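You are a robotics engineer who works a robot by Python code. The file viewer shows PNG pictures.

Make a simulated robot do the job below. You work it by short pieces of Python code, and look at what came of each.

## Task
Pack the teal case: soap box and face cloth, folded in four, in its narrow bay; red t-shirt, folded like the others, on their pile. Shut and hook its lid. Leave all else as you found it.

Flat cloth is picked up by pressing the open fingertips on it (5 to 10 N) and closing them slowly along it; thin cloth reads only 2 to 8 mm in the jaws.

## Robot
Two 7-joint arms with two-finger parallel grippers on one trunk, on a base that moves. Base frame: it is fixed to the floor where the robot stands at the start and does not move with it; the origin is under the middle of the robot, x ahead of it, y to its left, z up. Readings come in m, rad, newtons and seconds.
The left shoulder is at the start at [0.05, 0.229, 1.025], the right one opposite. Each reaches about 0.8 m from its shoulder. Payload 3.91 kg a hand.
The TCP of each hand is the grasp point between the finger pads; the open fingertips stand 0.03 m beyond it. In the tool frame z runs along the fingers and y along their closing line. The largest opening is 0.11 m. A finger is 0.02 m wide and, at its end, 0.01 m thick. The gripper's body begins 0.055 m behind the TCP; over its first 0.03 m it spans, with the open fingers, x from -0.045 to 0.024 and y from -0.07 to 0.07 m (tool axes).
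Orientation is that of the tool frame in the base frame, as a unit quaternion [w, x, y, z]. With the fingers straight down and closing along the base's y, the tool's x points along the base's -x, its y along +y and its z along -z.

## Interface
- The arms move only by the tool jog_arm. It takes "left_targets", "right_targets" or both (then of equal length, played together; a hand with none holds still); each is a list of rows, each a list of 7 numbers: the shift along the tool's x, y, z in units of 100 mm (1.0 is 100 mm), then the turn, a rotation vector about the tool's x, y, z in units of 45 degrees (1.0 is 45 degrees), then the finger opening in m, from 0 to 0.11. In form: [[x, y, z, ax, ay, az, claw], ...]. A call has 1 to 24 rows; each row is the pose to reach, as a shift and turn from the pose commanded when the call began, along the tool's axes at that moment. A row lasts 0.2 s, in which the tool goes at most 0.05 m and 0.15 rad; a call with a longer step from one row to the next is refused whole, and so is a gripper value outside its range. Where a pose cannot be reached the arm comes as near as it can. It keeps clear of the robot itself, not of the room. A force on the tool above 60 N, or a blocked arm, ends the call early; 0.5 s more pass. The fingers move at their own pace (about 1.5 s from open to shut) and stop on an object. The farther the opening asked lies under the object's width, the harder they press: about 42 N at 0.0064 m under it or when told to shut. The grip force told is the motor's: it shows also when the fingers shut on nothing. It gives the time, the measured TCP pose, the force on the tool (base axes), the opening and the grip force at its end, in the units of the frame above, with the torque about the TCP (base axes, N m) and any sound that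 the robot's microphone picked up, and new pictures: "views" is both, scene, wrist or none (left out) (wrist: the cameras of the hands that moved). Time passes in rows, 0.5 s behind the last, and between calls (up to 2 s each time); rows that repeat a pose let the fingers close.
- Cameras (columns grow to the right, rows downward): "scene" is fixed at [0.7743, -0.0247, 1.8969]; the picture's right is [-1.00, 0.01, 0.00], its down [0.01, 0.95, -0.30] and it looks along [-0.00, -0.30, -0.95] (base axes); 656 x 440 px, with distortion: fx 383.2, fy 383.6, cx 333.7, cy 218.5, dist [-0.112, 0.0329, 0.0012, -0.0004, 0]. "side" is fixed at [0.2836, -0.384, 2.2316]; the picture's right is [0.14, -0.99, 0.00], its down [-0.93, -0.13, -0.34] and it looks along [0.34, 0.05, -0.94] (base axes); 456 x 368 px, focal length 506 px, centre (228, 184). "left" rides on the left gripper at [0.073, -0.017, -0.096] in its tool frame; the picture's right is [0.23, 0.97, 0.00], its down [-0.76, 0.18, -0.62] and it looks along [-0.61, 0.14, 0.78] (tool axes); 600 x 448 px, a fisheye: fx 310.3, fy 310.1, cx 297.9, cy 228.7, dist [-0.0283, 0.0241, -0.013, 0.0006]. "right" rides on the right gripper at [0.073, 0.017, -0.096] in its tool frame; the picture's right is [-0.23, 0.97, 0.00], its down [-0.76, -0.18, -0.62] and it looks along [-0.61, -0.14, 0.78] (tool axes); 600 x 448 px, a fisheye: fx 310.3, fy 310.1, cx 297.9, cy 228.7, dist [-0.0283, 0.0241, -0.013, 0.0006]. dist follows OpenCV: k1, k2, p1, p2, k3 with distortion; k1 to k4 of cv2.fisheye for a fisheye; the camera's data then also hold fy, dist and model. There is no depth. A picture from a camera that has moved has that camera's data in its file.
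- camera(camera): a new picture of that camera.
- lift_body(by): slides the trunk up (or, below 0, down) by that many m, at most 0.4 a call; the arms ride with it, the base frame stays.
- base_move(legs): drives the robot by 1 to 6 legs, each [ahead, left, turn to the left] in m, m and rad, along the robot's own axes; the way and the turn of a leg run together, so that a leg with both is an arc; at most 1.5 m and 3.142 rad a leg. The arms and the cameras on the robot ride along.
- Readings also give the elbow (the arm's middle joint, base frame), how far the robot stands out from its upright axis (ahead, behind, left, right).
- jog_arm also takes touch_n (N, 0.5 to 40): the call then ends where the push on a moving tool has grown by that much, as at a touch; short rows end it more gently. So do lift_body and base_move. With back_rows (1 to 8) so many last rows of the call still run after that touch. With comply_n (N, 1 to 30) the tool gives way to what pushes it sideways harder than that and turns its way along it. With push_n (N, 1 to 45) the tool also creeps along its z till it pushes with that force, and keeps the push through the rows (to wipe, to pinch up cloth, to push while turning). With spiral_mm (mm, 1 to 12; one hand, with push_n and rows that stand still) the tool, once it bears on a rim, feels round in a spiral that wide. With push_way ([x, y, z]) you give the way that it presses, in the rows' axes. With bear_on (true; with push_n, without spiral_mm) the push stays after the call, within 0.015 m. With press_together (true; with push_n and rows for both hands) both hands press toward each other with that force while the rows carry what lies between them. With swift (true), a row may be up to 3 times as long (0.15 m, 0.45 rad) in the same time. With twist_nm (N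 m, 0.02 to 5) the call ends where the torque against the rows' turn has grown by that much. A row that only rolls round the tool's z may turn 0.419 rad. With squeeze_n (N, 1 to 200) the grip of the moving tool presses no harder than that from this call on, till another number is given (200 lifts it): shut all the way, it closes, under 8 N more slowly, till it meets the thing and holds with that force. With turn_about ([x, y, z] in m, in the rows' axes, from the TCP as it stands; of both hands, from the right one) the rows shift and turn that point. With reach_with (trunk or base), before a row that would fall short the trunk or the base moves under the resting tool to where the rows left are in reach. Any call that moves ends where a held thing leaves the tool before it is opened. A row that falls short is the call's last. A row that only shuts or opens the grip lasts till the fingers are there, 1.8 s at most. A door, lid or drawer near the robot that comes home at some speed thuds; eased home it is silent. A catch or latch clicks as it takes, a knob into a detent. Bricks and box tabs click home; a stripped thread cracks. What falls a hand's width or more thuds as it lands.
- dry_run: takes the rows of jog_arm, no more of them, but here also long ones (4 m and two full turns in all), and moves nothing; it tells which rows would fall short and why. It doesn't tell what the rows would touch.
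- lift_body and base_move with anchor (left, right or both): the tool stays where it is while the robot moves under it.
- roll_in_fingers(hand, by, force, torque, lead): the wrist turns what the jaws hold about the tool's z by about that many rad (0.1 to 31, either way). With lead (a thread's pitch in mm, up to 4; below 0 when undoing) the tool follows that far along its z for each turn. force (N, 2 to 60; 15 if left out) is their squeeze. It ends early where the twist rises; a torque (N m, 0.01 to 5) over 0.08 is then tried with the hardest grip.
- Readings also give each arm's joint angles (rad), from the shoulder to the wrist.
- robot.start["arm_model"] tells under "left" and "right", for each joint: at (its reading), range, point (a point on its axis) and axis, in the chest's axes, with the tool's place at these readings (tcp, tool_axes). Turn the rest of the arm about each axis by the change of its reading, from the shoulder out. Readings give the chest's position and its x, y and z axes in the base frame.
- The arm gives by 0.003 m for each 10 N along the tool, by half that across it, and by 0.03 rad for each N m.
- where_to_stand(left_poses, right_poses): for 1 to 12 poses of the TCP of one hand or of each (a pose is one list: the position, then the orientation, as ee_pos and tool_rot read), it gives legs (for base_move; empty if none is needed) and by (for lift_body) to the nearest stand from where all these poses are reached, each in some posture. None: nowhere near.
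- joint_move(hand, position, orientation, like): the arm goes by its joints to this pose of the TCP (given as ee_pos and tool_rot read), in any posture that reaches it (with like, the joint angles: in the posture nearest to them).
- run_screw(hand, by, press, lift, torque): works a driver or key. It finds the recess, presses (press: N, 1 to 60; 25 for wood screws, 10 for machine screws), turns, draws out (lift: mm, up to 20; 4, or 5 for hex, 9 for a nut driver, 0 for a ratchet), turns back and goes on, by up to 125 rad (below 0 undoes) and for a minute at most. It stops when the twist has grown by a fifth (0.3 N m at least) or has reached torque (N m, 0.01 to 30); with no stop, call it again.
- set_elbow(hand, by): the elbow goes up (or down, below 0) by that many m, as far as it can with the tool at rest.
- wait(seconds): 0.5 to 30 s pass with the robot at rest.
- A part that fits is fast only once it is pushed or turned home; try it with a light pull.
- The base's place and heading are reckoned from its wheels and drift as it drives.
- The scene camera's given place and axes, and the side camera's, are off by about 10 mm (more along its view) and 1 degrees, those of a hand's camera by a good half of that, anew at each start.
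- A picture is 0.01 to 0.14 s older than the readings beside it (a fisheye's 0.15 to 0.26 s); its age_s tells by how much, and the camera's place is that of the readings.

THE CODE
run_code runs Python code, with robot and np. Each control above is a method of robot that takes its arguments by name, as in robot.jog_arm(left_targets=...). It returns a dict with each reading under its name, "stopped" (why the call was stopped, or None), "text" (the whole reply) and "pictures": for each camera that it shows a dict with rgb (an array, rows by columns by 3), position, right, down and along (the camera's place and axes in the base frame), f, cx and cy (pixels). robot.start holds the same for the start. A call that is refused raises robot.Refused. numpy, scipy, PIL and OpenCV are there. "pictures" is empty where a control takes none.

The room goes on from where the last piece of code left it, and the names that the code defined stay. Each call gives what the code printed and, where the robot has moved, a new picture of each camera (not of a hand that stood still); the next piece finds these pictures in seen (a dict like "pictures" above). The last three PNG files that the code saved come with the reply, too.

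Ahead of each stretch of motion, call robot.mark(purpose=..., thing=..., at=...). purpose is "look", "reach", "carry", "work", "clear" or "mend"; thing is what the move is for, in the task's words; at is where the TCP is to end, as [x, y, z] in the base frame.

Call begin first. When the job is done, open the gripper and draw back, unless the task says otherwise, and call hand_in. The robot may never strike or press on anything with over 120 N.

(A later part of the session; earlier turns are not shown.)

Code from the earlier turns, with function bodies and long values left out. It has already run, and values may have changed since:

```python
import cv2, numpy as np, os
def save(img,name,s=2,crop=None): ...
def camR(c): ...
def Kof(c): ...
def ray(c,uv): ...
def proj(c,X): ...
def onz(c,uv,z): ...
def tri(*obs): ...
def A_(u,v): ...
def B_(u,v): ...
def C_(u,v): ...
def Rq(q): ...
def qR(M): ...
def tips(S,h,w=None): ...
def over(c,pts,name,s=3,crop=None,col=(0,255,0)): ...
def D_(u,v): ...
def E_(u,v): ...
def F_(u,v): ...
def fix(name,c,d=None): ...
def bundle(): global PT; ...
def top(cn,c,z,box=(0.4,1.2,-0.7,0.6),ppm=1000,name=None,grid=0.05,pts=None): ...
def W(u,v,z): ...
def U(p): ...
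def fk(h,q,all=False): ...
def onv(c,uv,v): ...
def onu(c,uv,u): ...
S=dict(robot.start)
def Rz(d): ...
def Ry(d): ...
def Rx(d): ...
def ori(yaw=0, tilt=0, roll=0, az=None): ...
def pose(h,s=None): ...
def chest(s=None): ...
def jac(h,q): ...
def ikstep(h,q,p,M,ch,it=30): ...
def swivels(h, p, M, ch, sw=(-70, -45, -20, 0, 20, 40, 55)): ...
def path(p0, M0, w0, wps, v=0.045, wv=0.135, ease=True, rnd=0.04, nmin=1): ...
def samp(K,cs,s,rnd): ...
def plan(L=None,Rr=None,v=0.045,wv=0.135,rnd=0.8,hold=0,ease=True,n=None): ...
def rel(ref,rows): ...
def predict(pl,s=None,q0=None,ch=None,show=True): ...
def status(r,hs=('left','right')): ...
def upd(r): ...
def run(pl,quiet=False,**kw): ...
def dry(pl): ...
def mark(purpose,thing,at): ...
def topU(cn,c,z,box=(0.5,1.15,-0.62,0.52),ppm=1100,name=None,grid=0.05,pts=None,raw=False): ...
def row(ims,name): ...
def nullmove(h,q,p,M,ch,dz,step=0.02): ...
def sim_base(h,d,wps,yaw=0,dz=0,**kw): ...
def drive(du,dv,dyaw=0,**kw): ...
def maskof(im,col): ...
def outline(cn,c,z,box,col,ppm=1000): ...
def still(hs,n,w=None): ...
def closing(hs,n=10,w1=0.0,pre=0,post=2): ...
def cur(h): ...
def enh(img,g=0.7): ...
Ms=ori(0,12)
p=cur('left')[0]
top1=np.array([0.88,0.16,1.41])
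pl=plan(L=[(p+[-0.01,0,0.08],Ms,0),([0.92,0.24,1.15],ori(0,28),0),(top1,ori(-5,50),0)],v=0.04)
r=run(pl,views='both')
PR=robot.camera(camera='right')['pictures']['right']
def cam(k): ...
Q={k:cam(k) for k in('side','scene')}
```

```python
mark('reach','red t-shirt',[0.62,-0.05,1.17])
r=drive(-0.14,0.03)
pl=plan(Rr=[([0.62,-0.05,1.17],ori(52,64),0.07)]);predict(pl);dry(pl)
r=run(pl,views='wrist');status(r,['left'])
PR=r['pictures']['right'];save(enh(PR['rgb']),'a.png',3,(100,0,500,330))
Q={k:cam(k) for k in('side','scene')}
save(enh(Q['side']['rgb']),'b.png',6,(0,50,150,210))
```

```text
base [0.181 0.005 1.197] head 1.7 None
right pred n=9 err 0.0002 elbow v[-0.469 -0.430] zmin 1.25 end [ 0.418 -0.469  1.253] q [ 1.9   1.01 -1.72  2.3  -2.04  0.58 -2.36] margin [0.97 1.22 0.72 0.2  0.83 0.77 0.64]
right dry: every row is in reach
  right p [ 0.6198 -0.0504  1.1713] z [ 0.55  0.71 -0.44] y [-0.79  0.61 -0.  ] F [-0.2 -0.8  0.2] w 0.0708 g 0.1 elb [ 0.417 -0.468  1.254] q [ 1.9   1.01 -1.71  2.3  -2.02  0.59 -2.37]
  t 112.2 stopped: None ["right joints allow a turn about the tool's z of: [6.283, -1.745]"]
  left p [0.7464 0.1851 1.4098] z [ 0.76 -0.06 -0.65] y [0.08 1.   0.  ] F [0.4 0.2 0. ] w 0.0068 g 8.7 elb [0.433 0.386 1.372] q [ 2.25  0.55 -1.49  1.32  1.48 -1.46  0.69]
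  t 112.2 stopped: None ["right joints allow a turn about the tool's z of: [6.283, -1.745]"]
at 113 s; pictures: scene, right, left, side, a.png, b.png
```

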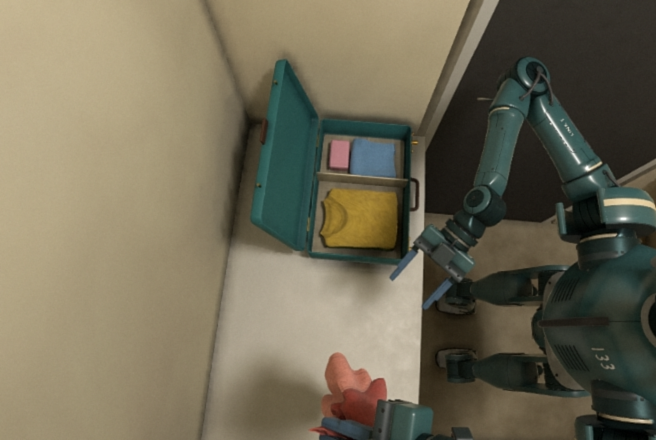

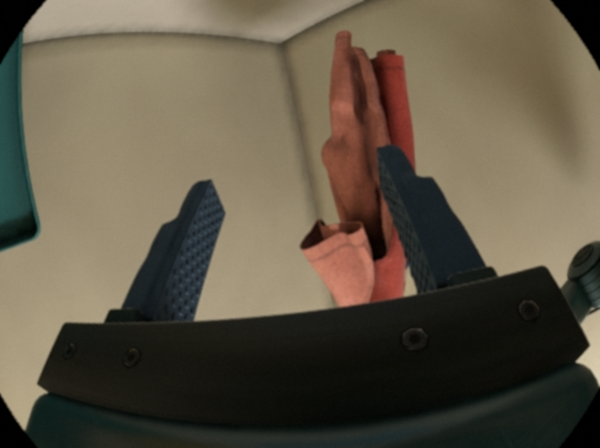

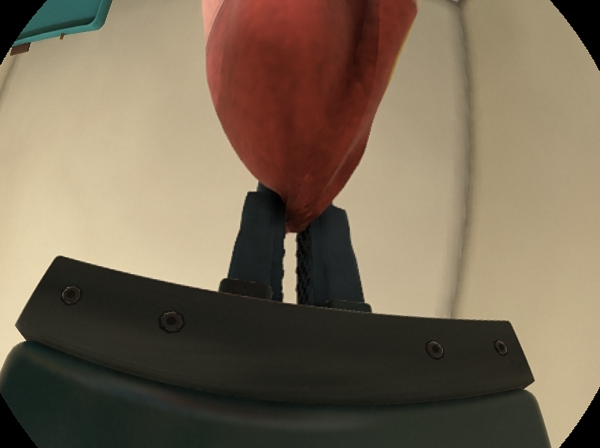

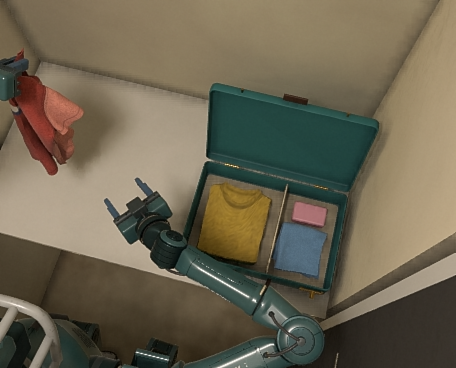

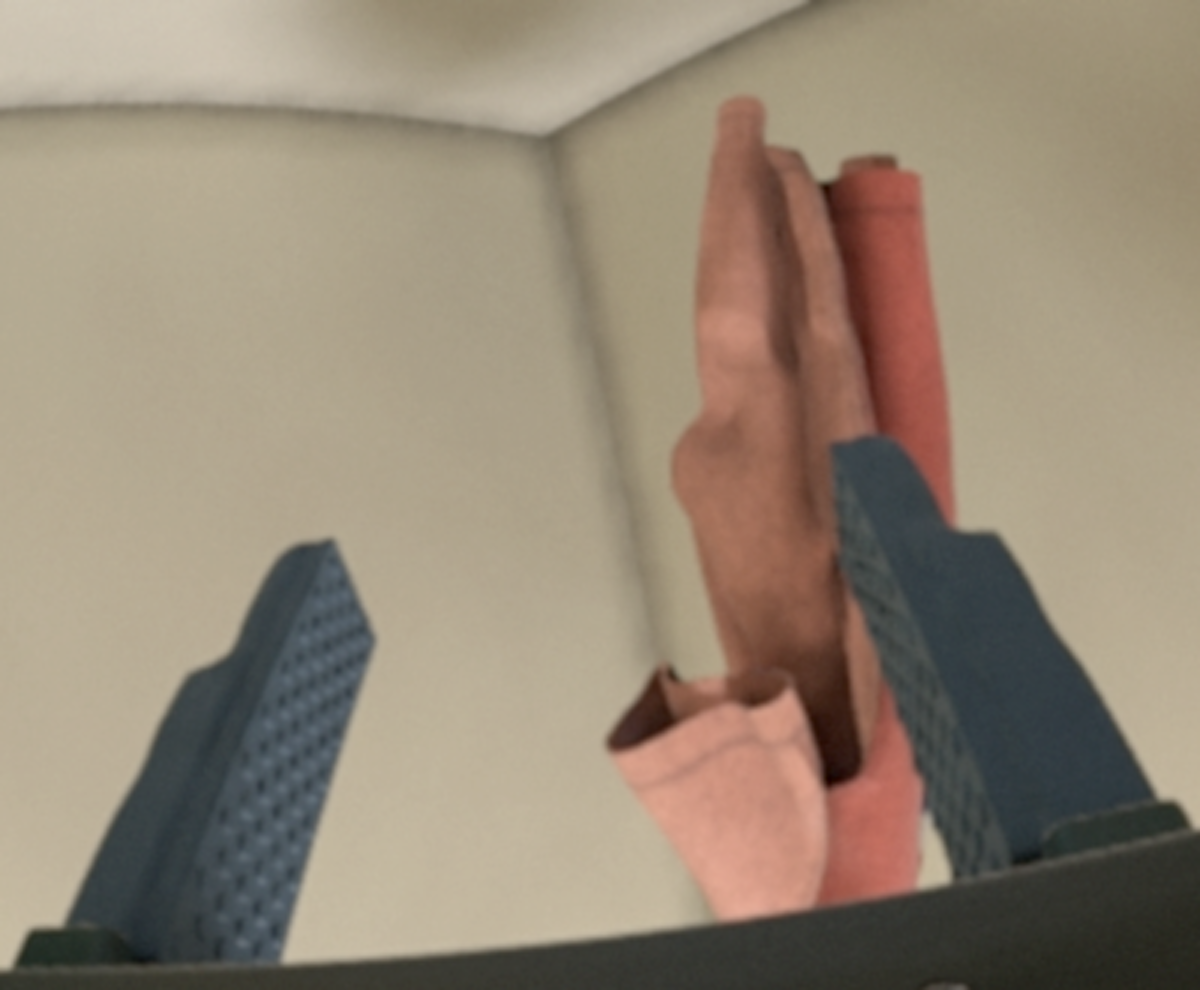

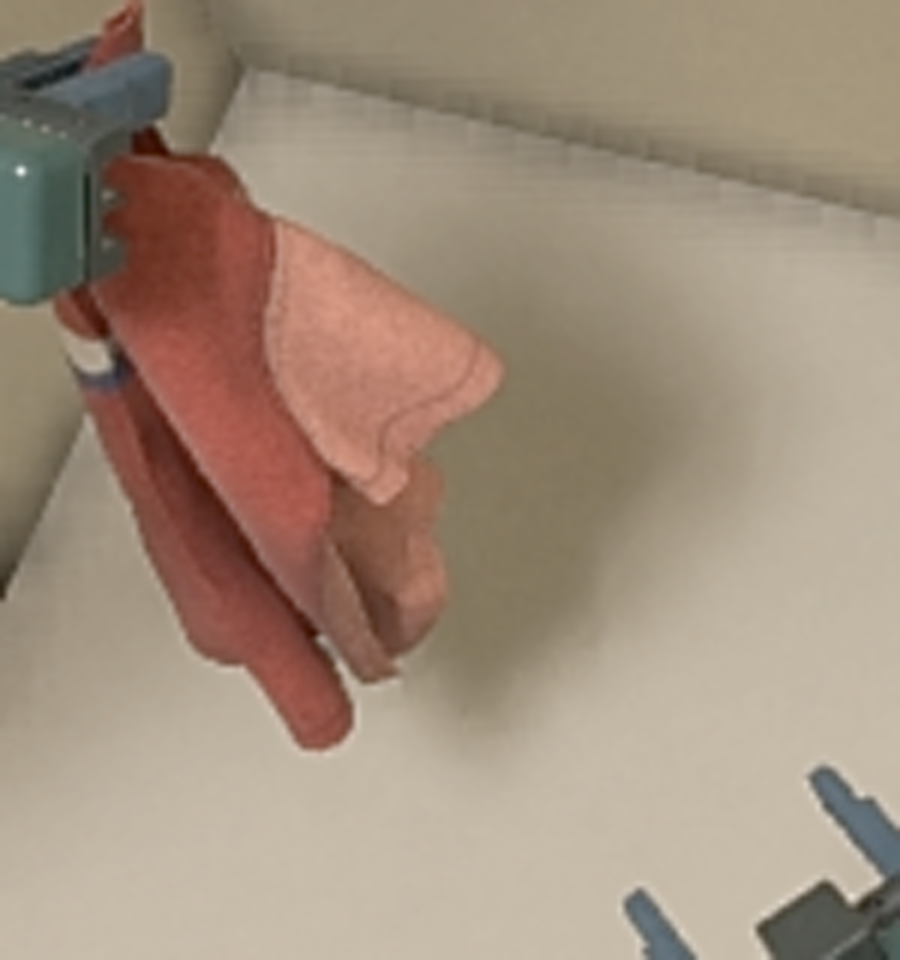

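```python
mark('work','red t-shirt',[0.63,0.14,0.86])
pl=plan(Rr=[([0.65,-0.04,1.04],ori(20,10),0.05)]);predict(pl)
r=run(pl,quiet=True)
r=drive(0.11,-0.10,0);status(r)
pl=plan(L=[([0.99,0.14,1.27],ori(0,48),0),([0.96,0.14,1.20],ori(0,45),0),([0.63,0.14,0.865],ori(0,15),0)],v=0.035);predict(pl);dry(pl)
```

```text
right pred n=10 err 0.0000 elbow v[-0.464 -0.329] zmin 1.26 end [ 0.517 -0.329  1.282] q [ 1.89  0.44 -1.86  1.76 -1.46  1.27 -2.17] margin [1.02 0.84 0.7  0.22 0.85 0.74 0.66]
base [ 0.289 -0.095  1.197] head 1.7 None
  left p [0.8551 0.0845 1.4095] z [ 0.76 -0.06 -0.65] y [0.08 1.   0.  ] F [ 0.2 -0.1 -0.1] w 0.0068 g 8.6 elb [0.541 0.285 1.371] q [ 2.25  0.55 -1.49  1.32  1.48 -1.46  0.69]
  right p [ 0.7578 -0.1403  1.0403] z [ 0.16  0.06 -0.98] y [-0.35  0.94  0.  ] F [ 0.3 -0.2  0.2] w 0.0508 g 0.1 elb [ 0.625 -0.43   1.28 ] q [ 1.88  0.44 -1.86  1.77 -1.46  1.27 -2.17]
  t 118.0 stopped: None []
left pred n=23 err 0.0000 elbow v[0.274 0.401] zmin 1.17 end [0.49  0.401 1.166] q [ 1.43  1.06 -2.02  2.29  0.84 -1.14  1.41] margin [0.74 0.9  0.54 0.23 1.4  0.58 1.59]
left dry: every row is in reach
at 118 s; pictures: scene, right, left, side
```

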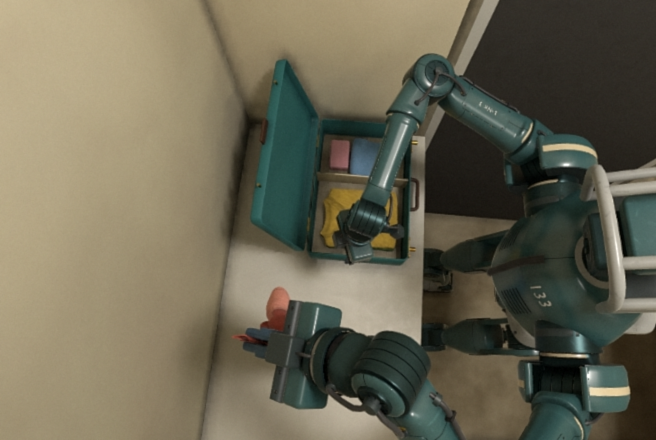

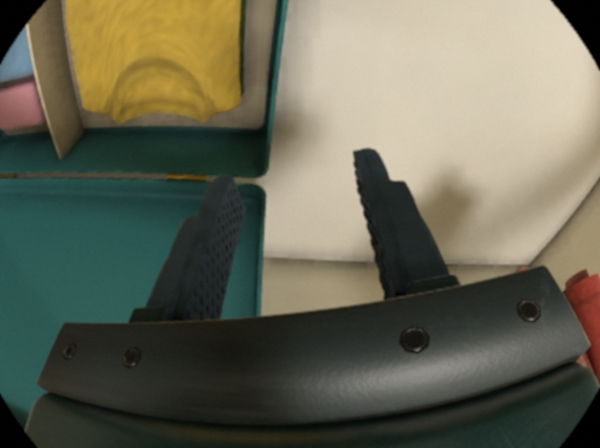

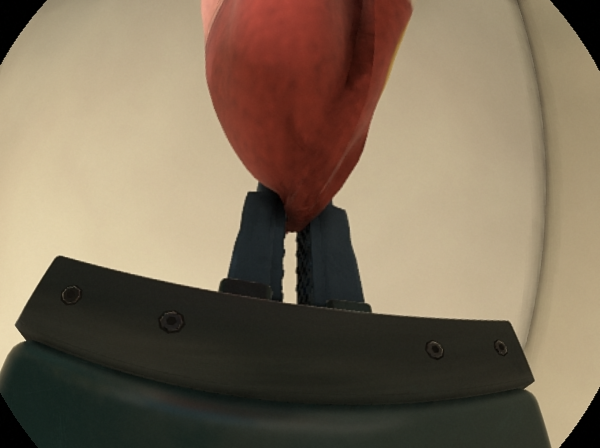

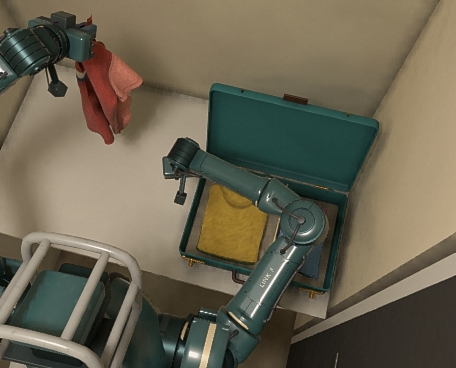

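```python
pl=plan(L=[([0.99,0.14,1.27],ori(0,48),0),([0.96,0.14,1.20],ori(0,45),0),([0.64,0.14,0.868],ori(0,10),0)],v=0.035);predict(pl)
r=run(pl,views='wrist')
def views(box=(0.5,1.13,-0.17,0.5),z=0.81,ks=('scene','side'),ppm=1050,name='a.png',grid=0.05,pts=None):
    global Q
    Q={k:cam(k) for k in ks}
    row([enh(topU(k,Q[k],z,box,ppm,grid=grid,pts=pts),0.8) for k in ks],name)
views()
```

```text
left pred n=23 err 0.0000 elbow v[0.274 0.396] zmin 1.17 end [0.499 0.396 1.17 ] q [ 1.47  1.03 -2.    2.21  1.02 -1.15  1.31] margin [0.74 0.9  0.57 0.3  1.4  0.58 1.69]
  left p [0.6386 0.1403 0.8685] z [ 0.17  0.   -0.99] y [-0.  1.  0.] F [ 0.4 -0.2  0.2] w 0.0068 g 8.8 elb [0.498 0.396 1.17 ] q [ 1.46  1.03 -1.99  2.22  1.02 -1.15  1.31]
  t 125.9 stopped: None ["left joints allow a turn about the tool's z of: [4.538, -1.745]"]
at 126 s; pictures: scene, left, side, a.png
```

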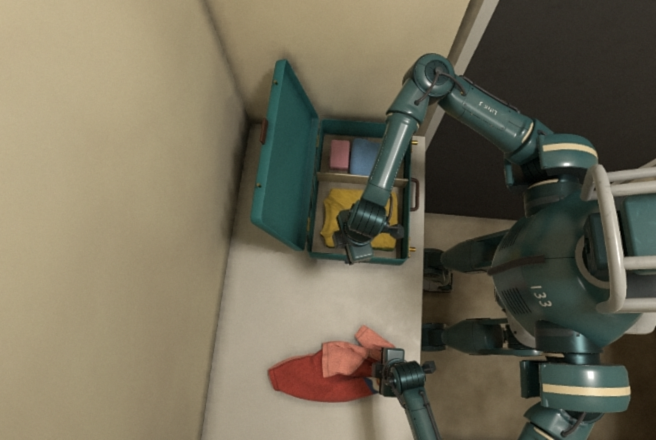

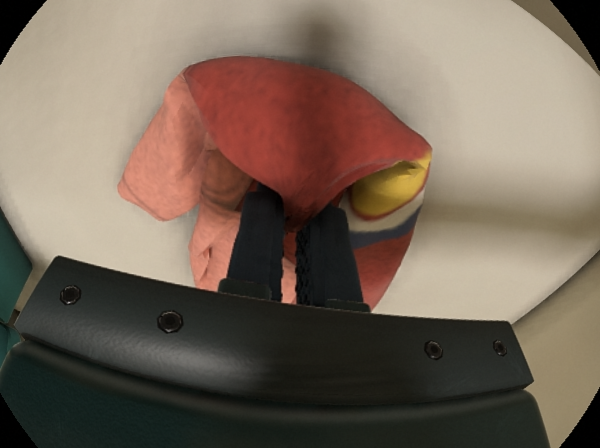

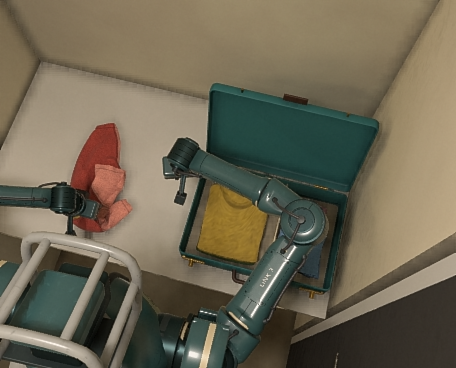

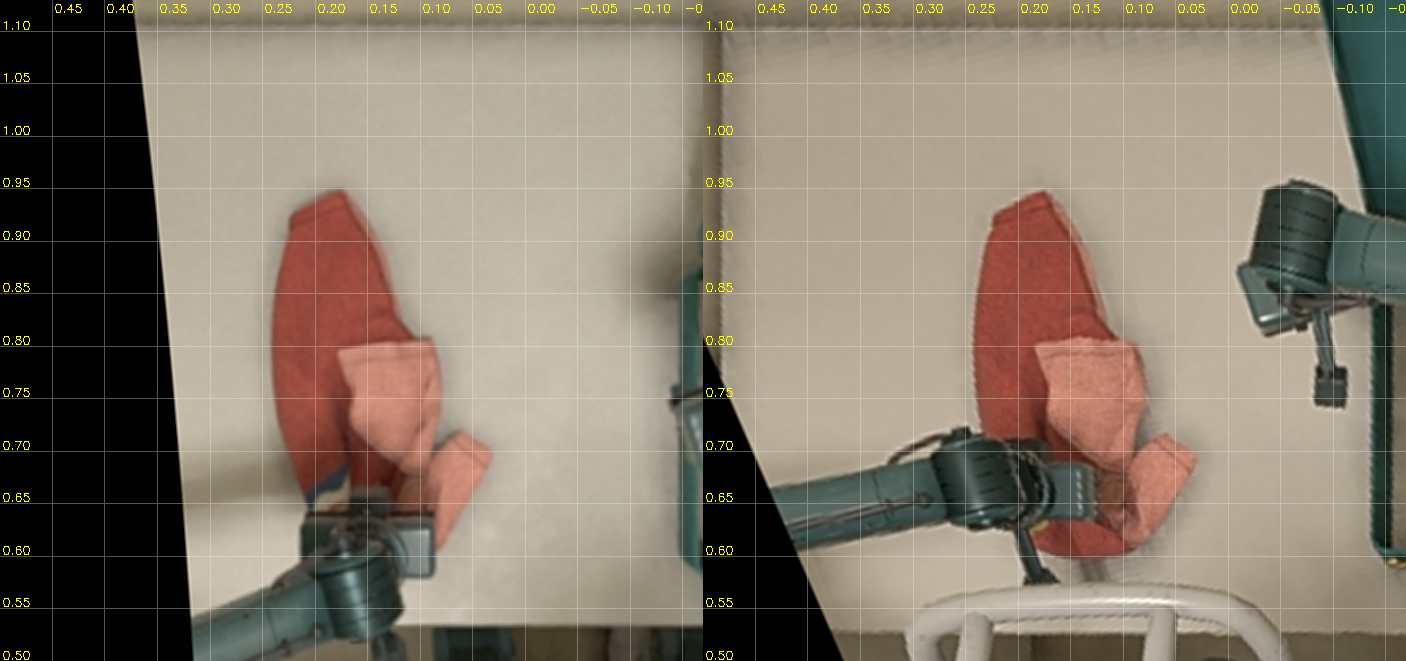

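```python
p,M,_=cur('left')
mark('clear','red t-shirt',[0.70,0.16,1.0])
r=run(plan(L=[(p,M,0.05)],n=2,ease=False),quiet=True)
pl=plan(L=[(p+[0,0,0.06],ori(0,4),0.05),([0.68,0.17,1.02],ori(0,0),0.05)]);predict(pl)
r=run(pl,views='wrist')
views(box=(0.53,0.98,-0.02,0.32),z=0.815,ks=('left','scene'),ppm=2000,grid=0.02)
save(enh(Q['left']['rgb']),'b.png',4,(140,0,440,260))
```

```text
left pred n=5 err 0.0000 elbow v[0.398 0.402] zmin 1.18 end [0.489 0.401 1.231] q [ 1.79  1.06 -1.8   2.06  1.65 -1.5   0.95] margin [1.17 1.44 0.6  0.29 1.21 0.51 1.74]
  left p [0.6794 0.1704 1.0211] z [ 0. -0. -1.] y [-0.  1. -0.] F [ 0.1 -0.3  0.2] w 0.0497 g 0.0 elb [0.488 0.402 1.229] q [ 1.8   1.07 -1.79  2.06  1.66 -1.5   0.95]
  t 128.6 stopped: None ["left joints allow a turn about the tool's z of: [3.84, -1.92]"]
at 129 s; pictures: scene, left, side, a.png, b.png
```

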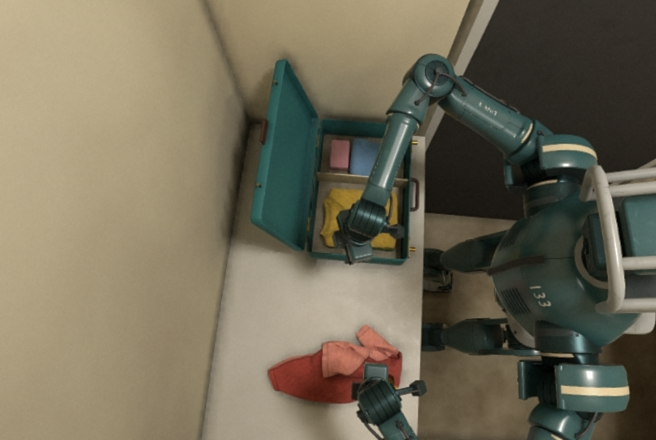

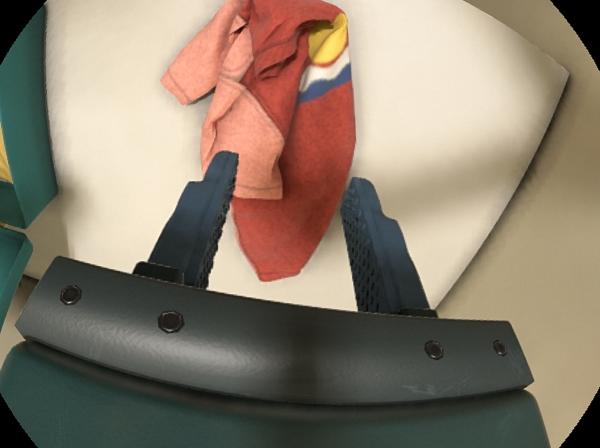

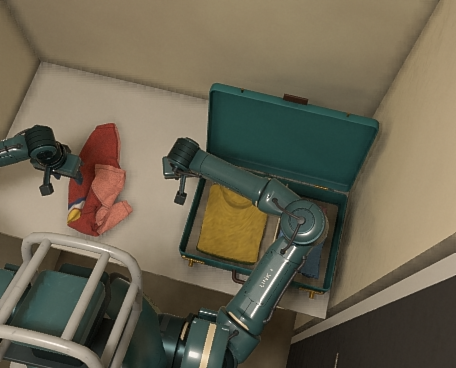

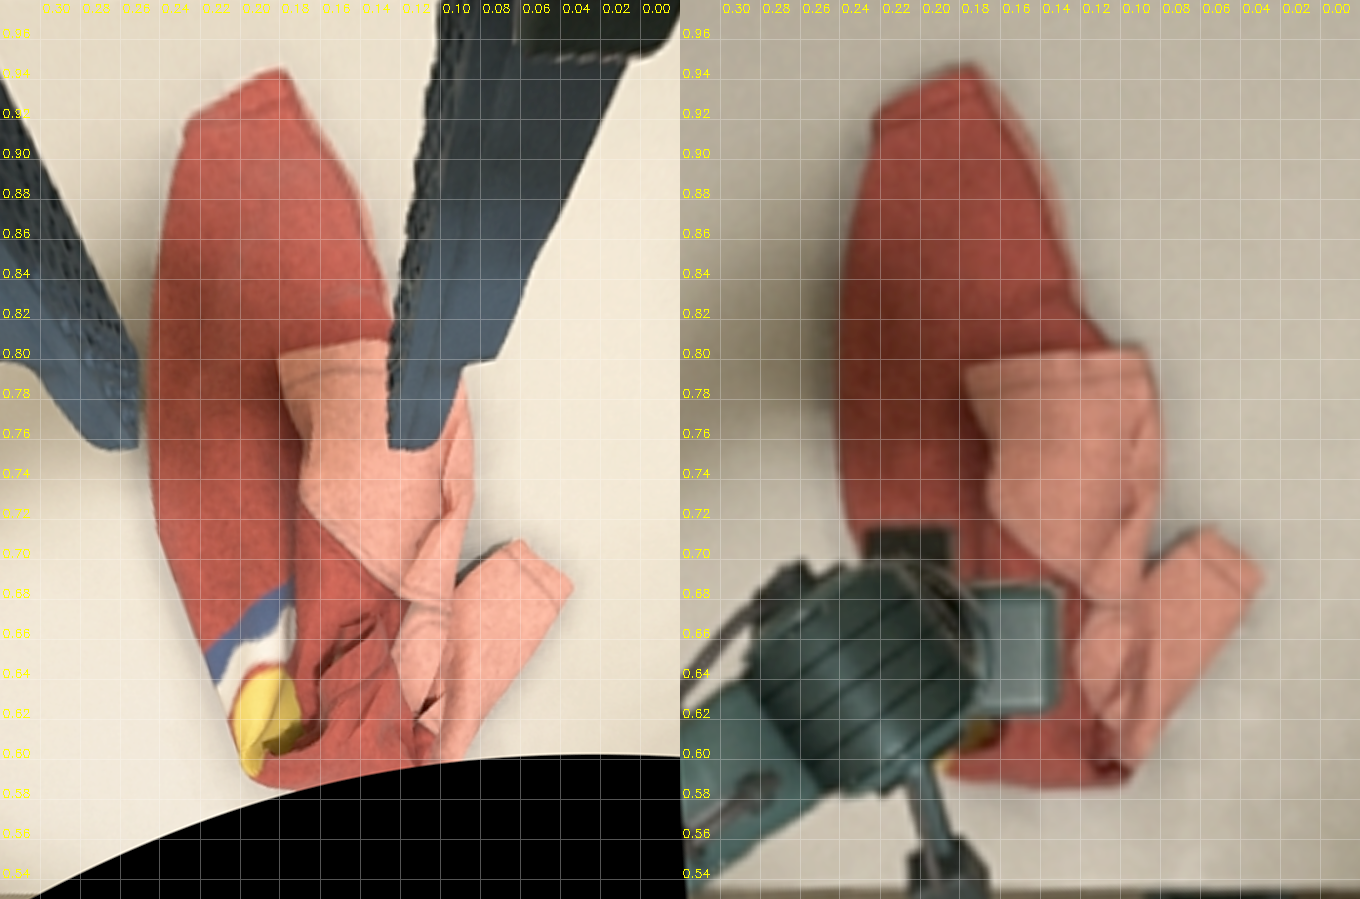

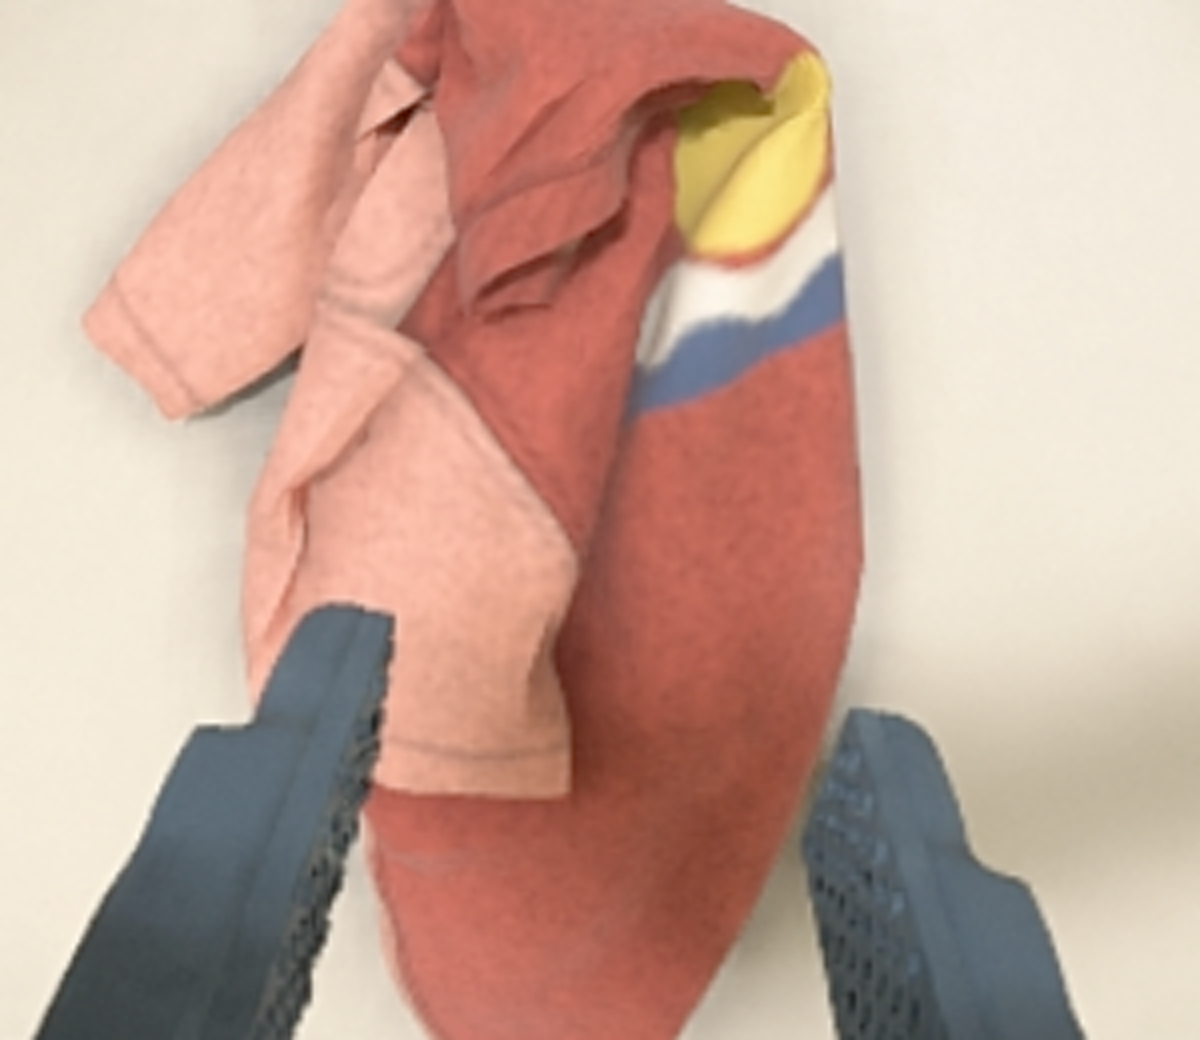

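```python
QL0=Q['left']
mark('reach','red t-shirt',[0.685,0.113,0.85])
r=run(plan(L=[([0.69,0.118,0.915],ori(0,0),0.045)],v=0.035),views='wrist')
QL1=r['pictures']['left'];QR=cam('right');QS=cam('side')
save(enh(QL1['rgb']),'a.png',3,(100,0,500,300));save(enh(QR['rgb']),'b.png',5,(400,0,600,200))
def sweep(cs,box,zs,ppm=1500,win=15):
    cost=[]
    for z in zs:
        ims=[topU(k,c,z,box,ppm,grid=0).astype(np.float32) for k,c in cs]
        fs=[]
        for im in ims:
            f=np.log(im+5);f=cv2.GaussianBlur(f,(0,0),1.2)-cv2.GaussianBlur(f,(0,0),6);fs.append(f)
        a,b=fs[:2];bl=lambda x:cv2.GaussianBlur(x.sum(2),(0,0),win/2)
        cost.append(bl(a*b)/np.sqrt(bl(a*a)*bl(b*b)+1e-10))
    cost=np.array(cost);return np.array(zs)[cost.argmax(0)],cost.max(0)
box=(0.6,0.84,0.02,0.24);zs=np.arange(0.795,0.87,0.002)
H,C=sweep([('left',QL0),('left',QL1)],box,zs)
for u in np.arange(0.78,0.61,-0.015): print('%.3f'%u,' '.join('%4.0f%s'%((H[int((box[1]-u)*1500),int((box[3]-v)*1500)]-0.8)*1000,' ' if C[int((box[1]-u)*1500),int((box[3]-v)*1500)]>0.75 else '?') for v in np.arange(0.18,0.05,-0.01)))
print('     ',' '.join('%5.2f'%v for v in np.arange(0.18,0.05,-0.01)))
```

```text
left p [0.6888 0.1179 0.9156] z [-0. -0. -1.] y [-0.  1. -0.] F [ 0.2 -0.1  0.2] w 0.0469 g 0.1 elb [0.541 0.366 1.192] q [ 1.57  0.87 -1.88  1.98  1.45 -1.28  1.1 ]
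  t 130.0 stopped: None ["left joints allow a turn about the tool's z of: [4.014, -1.92]"]
0.780   19    21?   35    35    37?   -1?    1?   63?   19?   21?   -5?   -5?   15?
0.765   15?   15?   67?   37?   -5?    5?    7?   53?   59?   57?    3?   -1?   39?
0.750   27?   27?   31?   33?   69?   37?   41?    7?   15?   15?   11?   13?   69?
0.735   55?   39?   -5?   -5?   25?   69?   17?   17?   17    17?   15?   53?   19?
0.720   13?    5?    5?   11?    7?   19?   17?   21?   23    25?    9?   41?   33?
0.705   19?   19?   19?   19    17    17    19    21    21?    5?    5?    3?   15?
0.690   23    19    19?   21    15    13    19    21     9     7     7     9    47?
0.675   29    19?   19?   29?   33?   23?   21    23    15?   11    13    11     5?
0.660   29    17?   67?   45?   49?   39?   21    21    13    11    11     9    -1 
0.645   19    19?   63?   49?   49?   25?   23    15    13     9    11     3    -5 
0.630   21    17?   67?   55?   53    49?   21    17    15    15     5?   -5?   -5?
0.615   17?   23?   -5?   -5?   55    41?   25?   23?   21?   13?   -5?   -5?   -5?
       0.18  0.17  0.16  0.15  0.14  0.13  0.12  0.11  0.10  0.09  0.08  0.07  0.06
at 130 s; pictures: scene, left, side, a.png, b.png
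```

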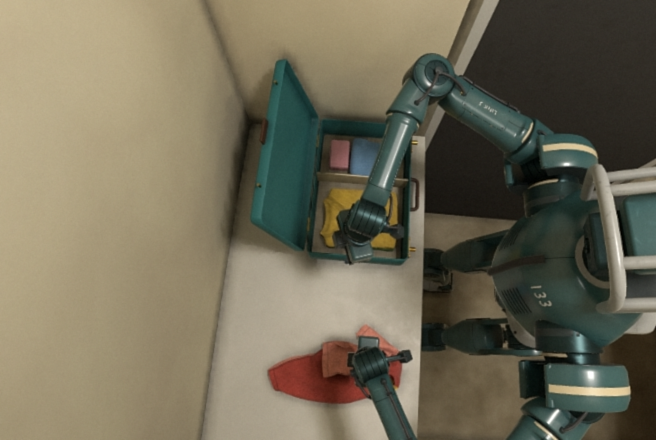

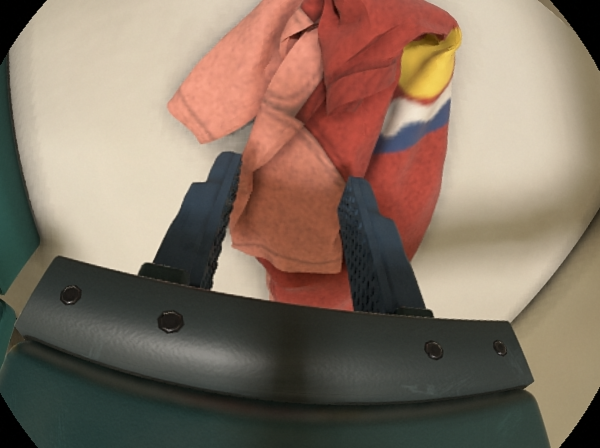

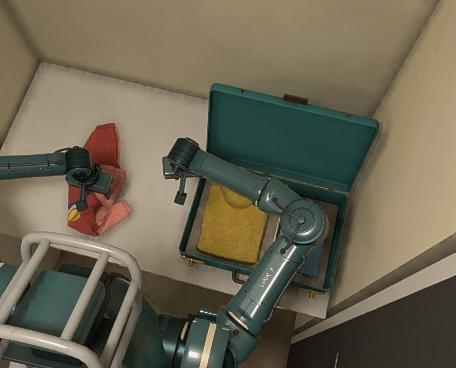

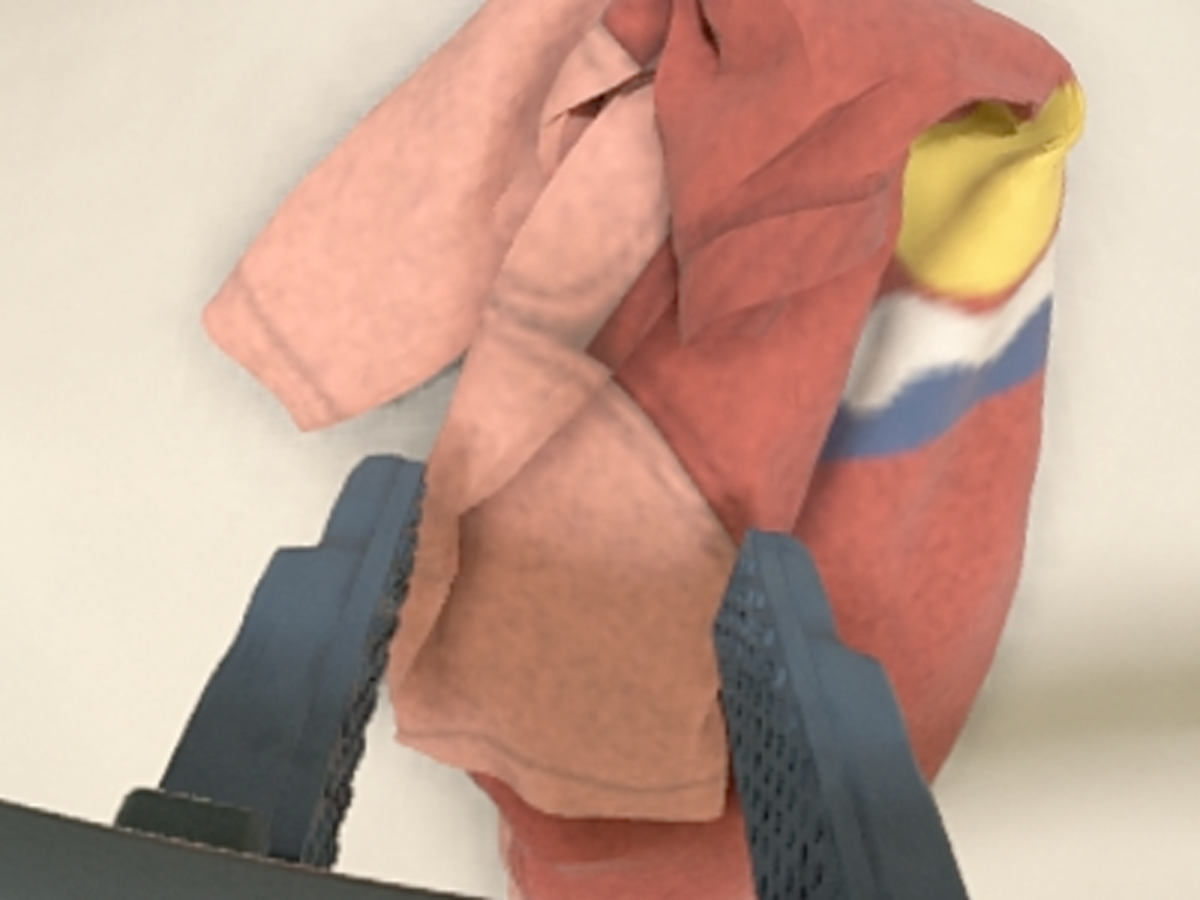

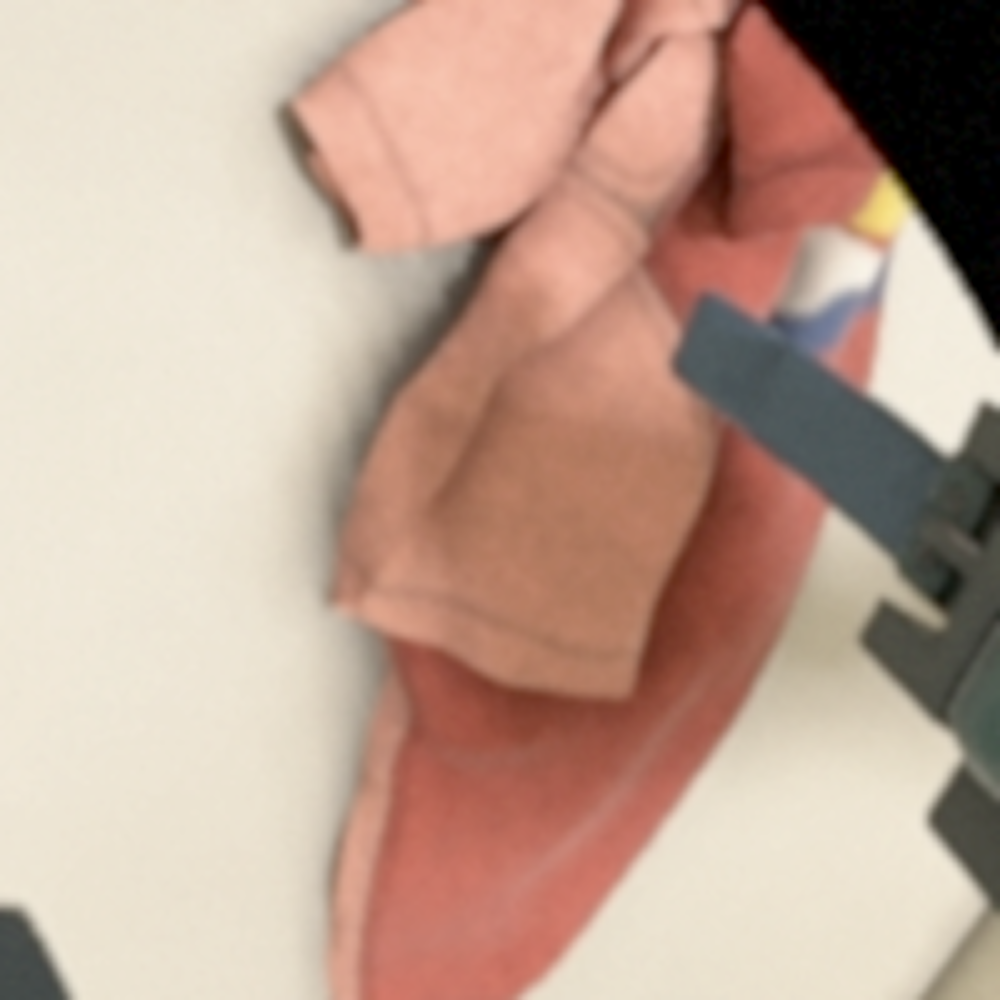

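```python
sB=np.array([0.688,0.111,0.840])
r=run(plan(L=[(sB,ori(0,0),0.04)],v=0.025))
r=run(closing(('left',),n=2,post=0),views='wrist');save(enh(r['pictures']['left']['rgb']),'a.png',2)
mark('work','red t-shirt',sB+[0,0.03,0.06])
r=run(plan(L=[(sB+[0.0,0.03,0.06],ori(12,0),0)],v=0.02),views='wrist')
save(enh(cam('right')['rgb']),'b.png',5,(400,0,600,200))
```

```text
left p [0.6874 0.1109 0.8413] z [ 0.  0. -1.] y [-0.  1.  0.] F [ 0.2 -0.6  3.6] w 0.0396 g 0.1 elb [0.554 0.349 1.158] q [ 1.44  0.79 -1.95  1.88  1.32 -1.15  1.13]
  t 131.6 stopped: None ["left joints allow a turn about the tool's z of: [4.189, -1.92]"]
  left p [0.6875 0.1114 0.8413] z [ 0.01  0.   -1.  ] y [-0.  1.  0.] F [0.4 0.4 3.8] w 0.0044 g 41.9 elb [0.554 0.349 1.158] q [ 1.44  0.79 -1.95  1.88  1.31 -1.15  1.14]
  t 133.6 stopped: None ["left joints allow a turn about the tool's z of: [4.189, -1.92]"]
  left p [0.6869 0.1409 0.9007] z [ 0.  0. -1.] y [-0.21  0.98 -0.  ] F [ 0.2 -0.5 -0.2] w 0.0044 g 41.6 elb [0.527 0.377 1.187] q [ 1.56  0.92 -1.92  1.98  1.42 -1.25  1.26]
  t 135.1 stopped: None ["left joints allow a turn about the tool's z of: [4.189, -1.745]"]
at 135 s; pictures: scene, left, side, a.png, b.png
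```

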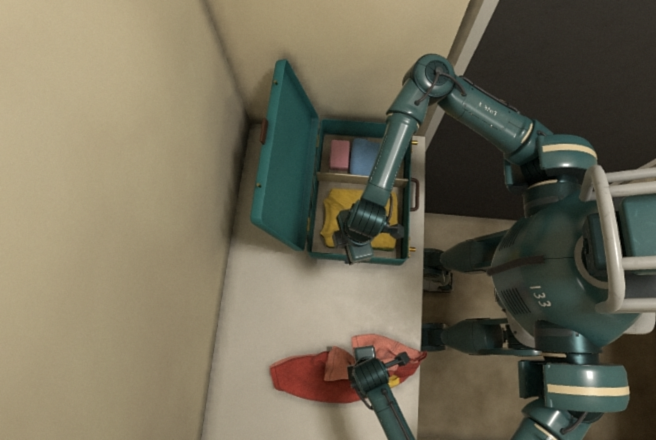

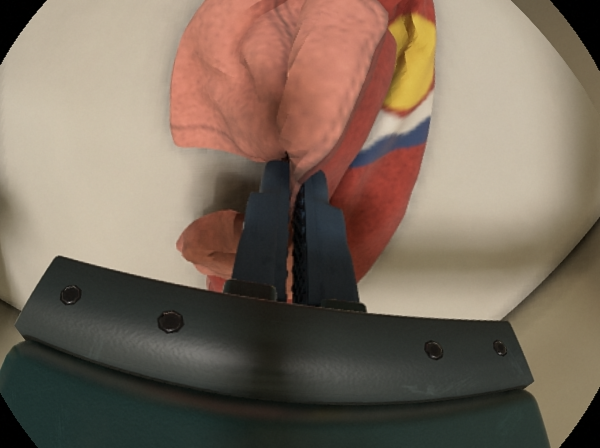

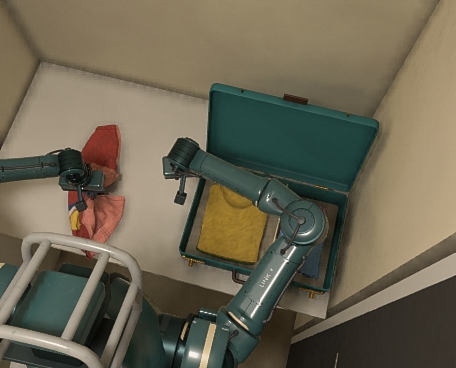

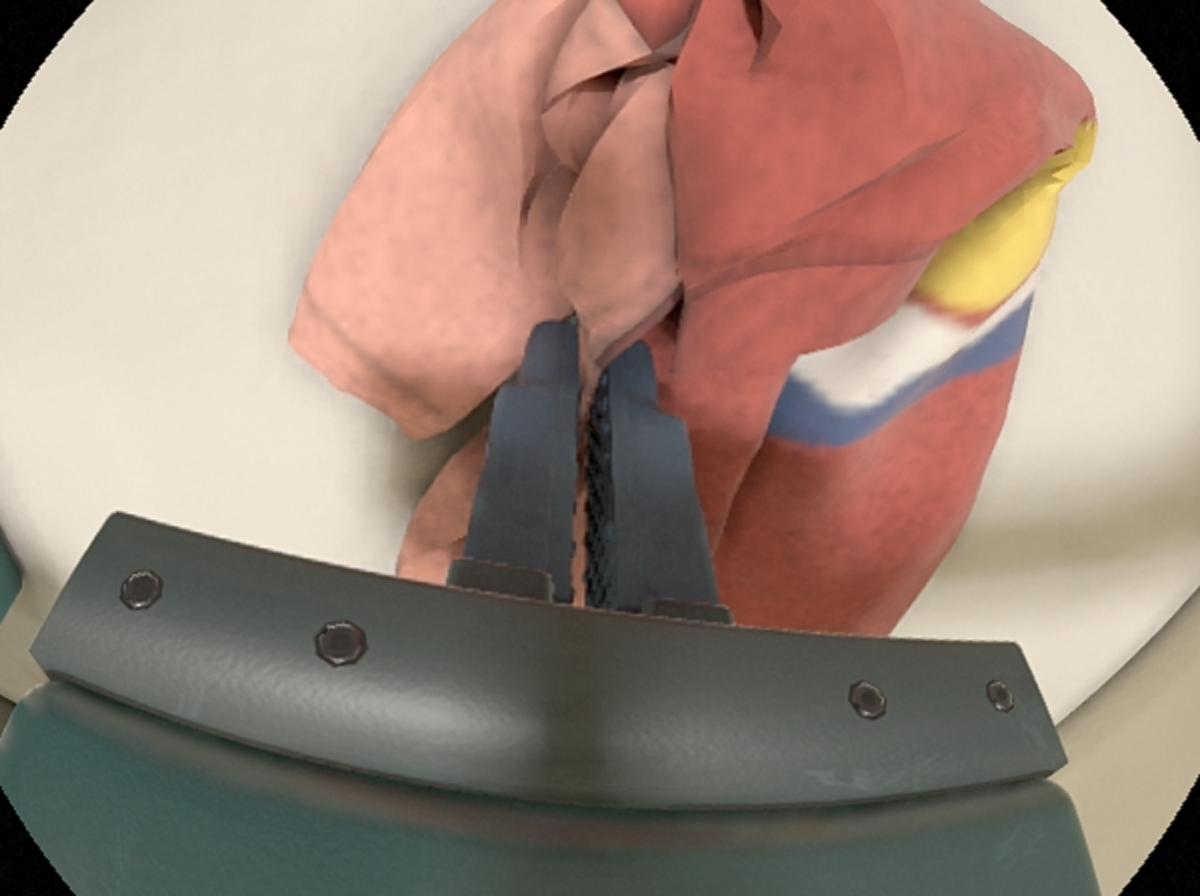

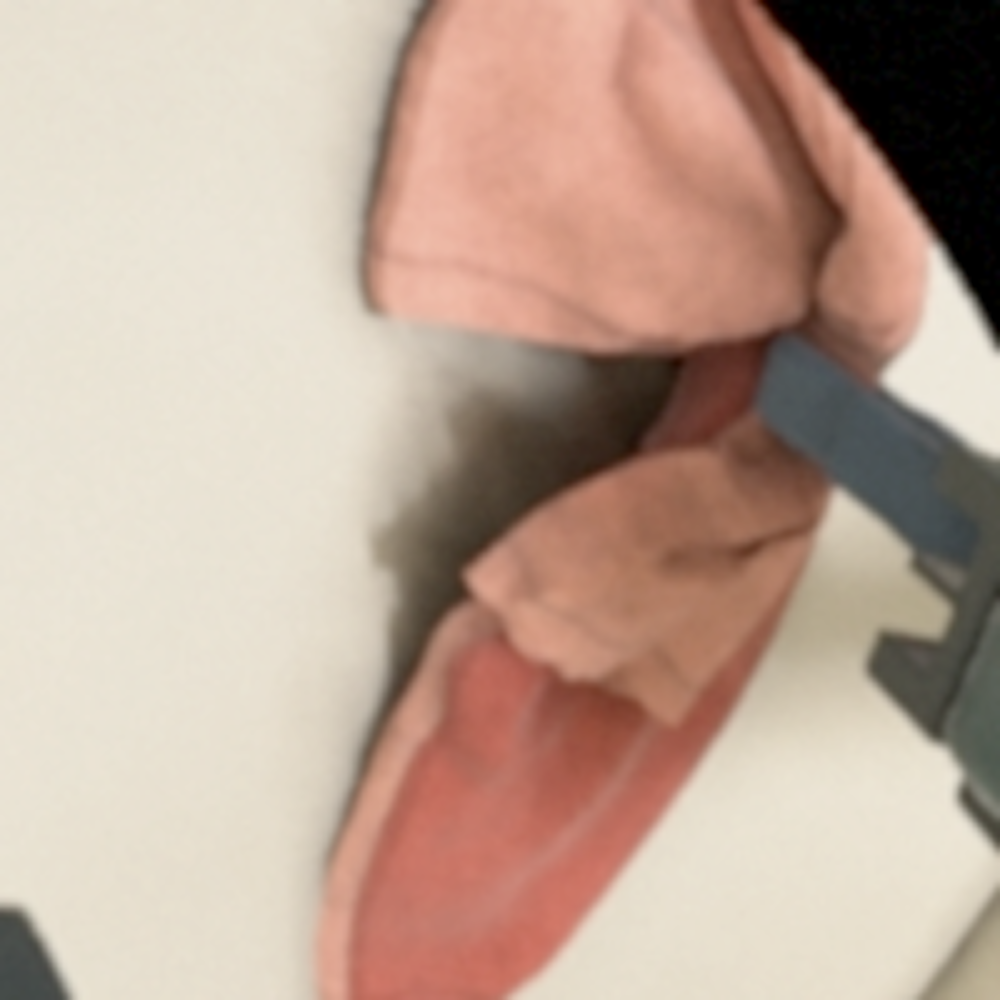

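```python
views(box=(0.48,0.84,0.0,0.28),z=0.815,ks=('scene','side'),ppm=2400,grid=0.02)
save(enh(cam('left')['rgb']),'b.png',5,(160,0,440,220))
```

```text
at 136 s; pictures: a.png, b.png
```

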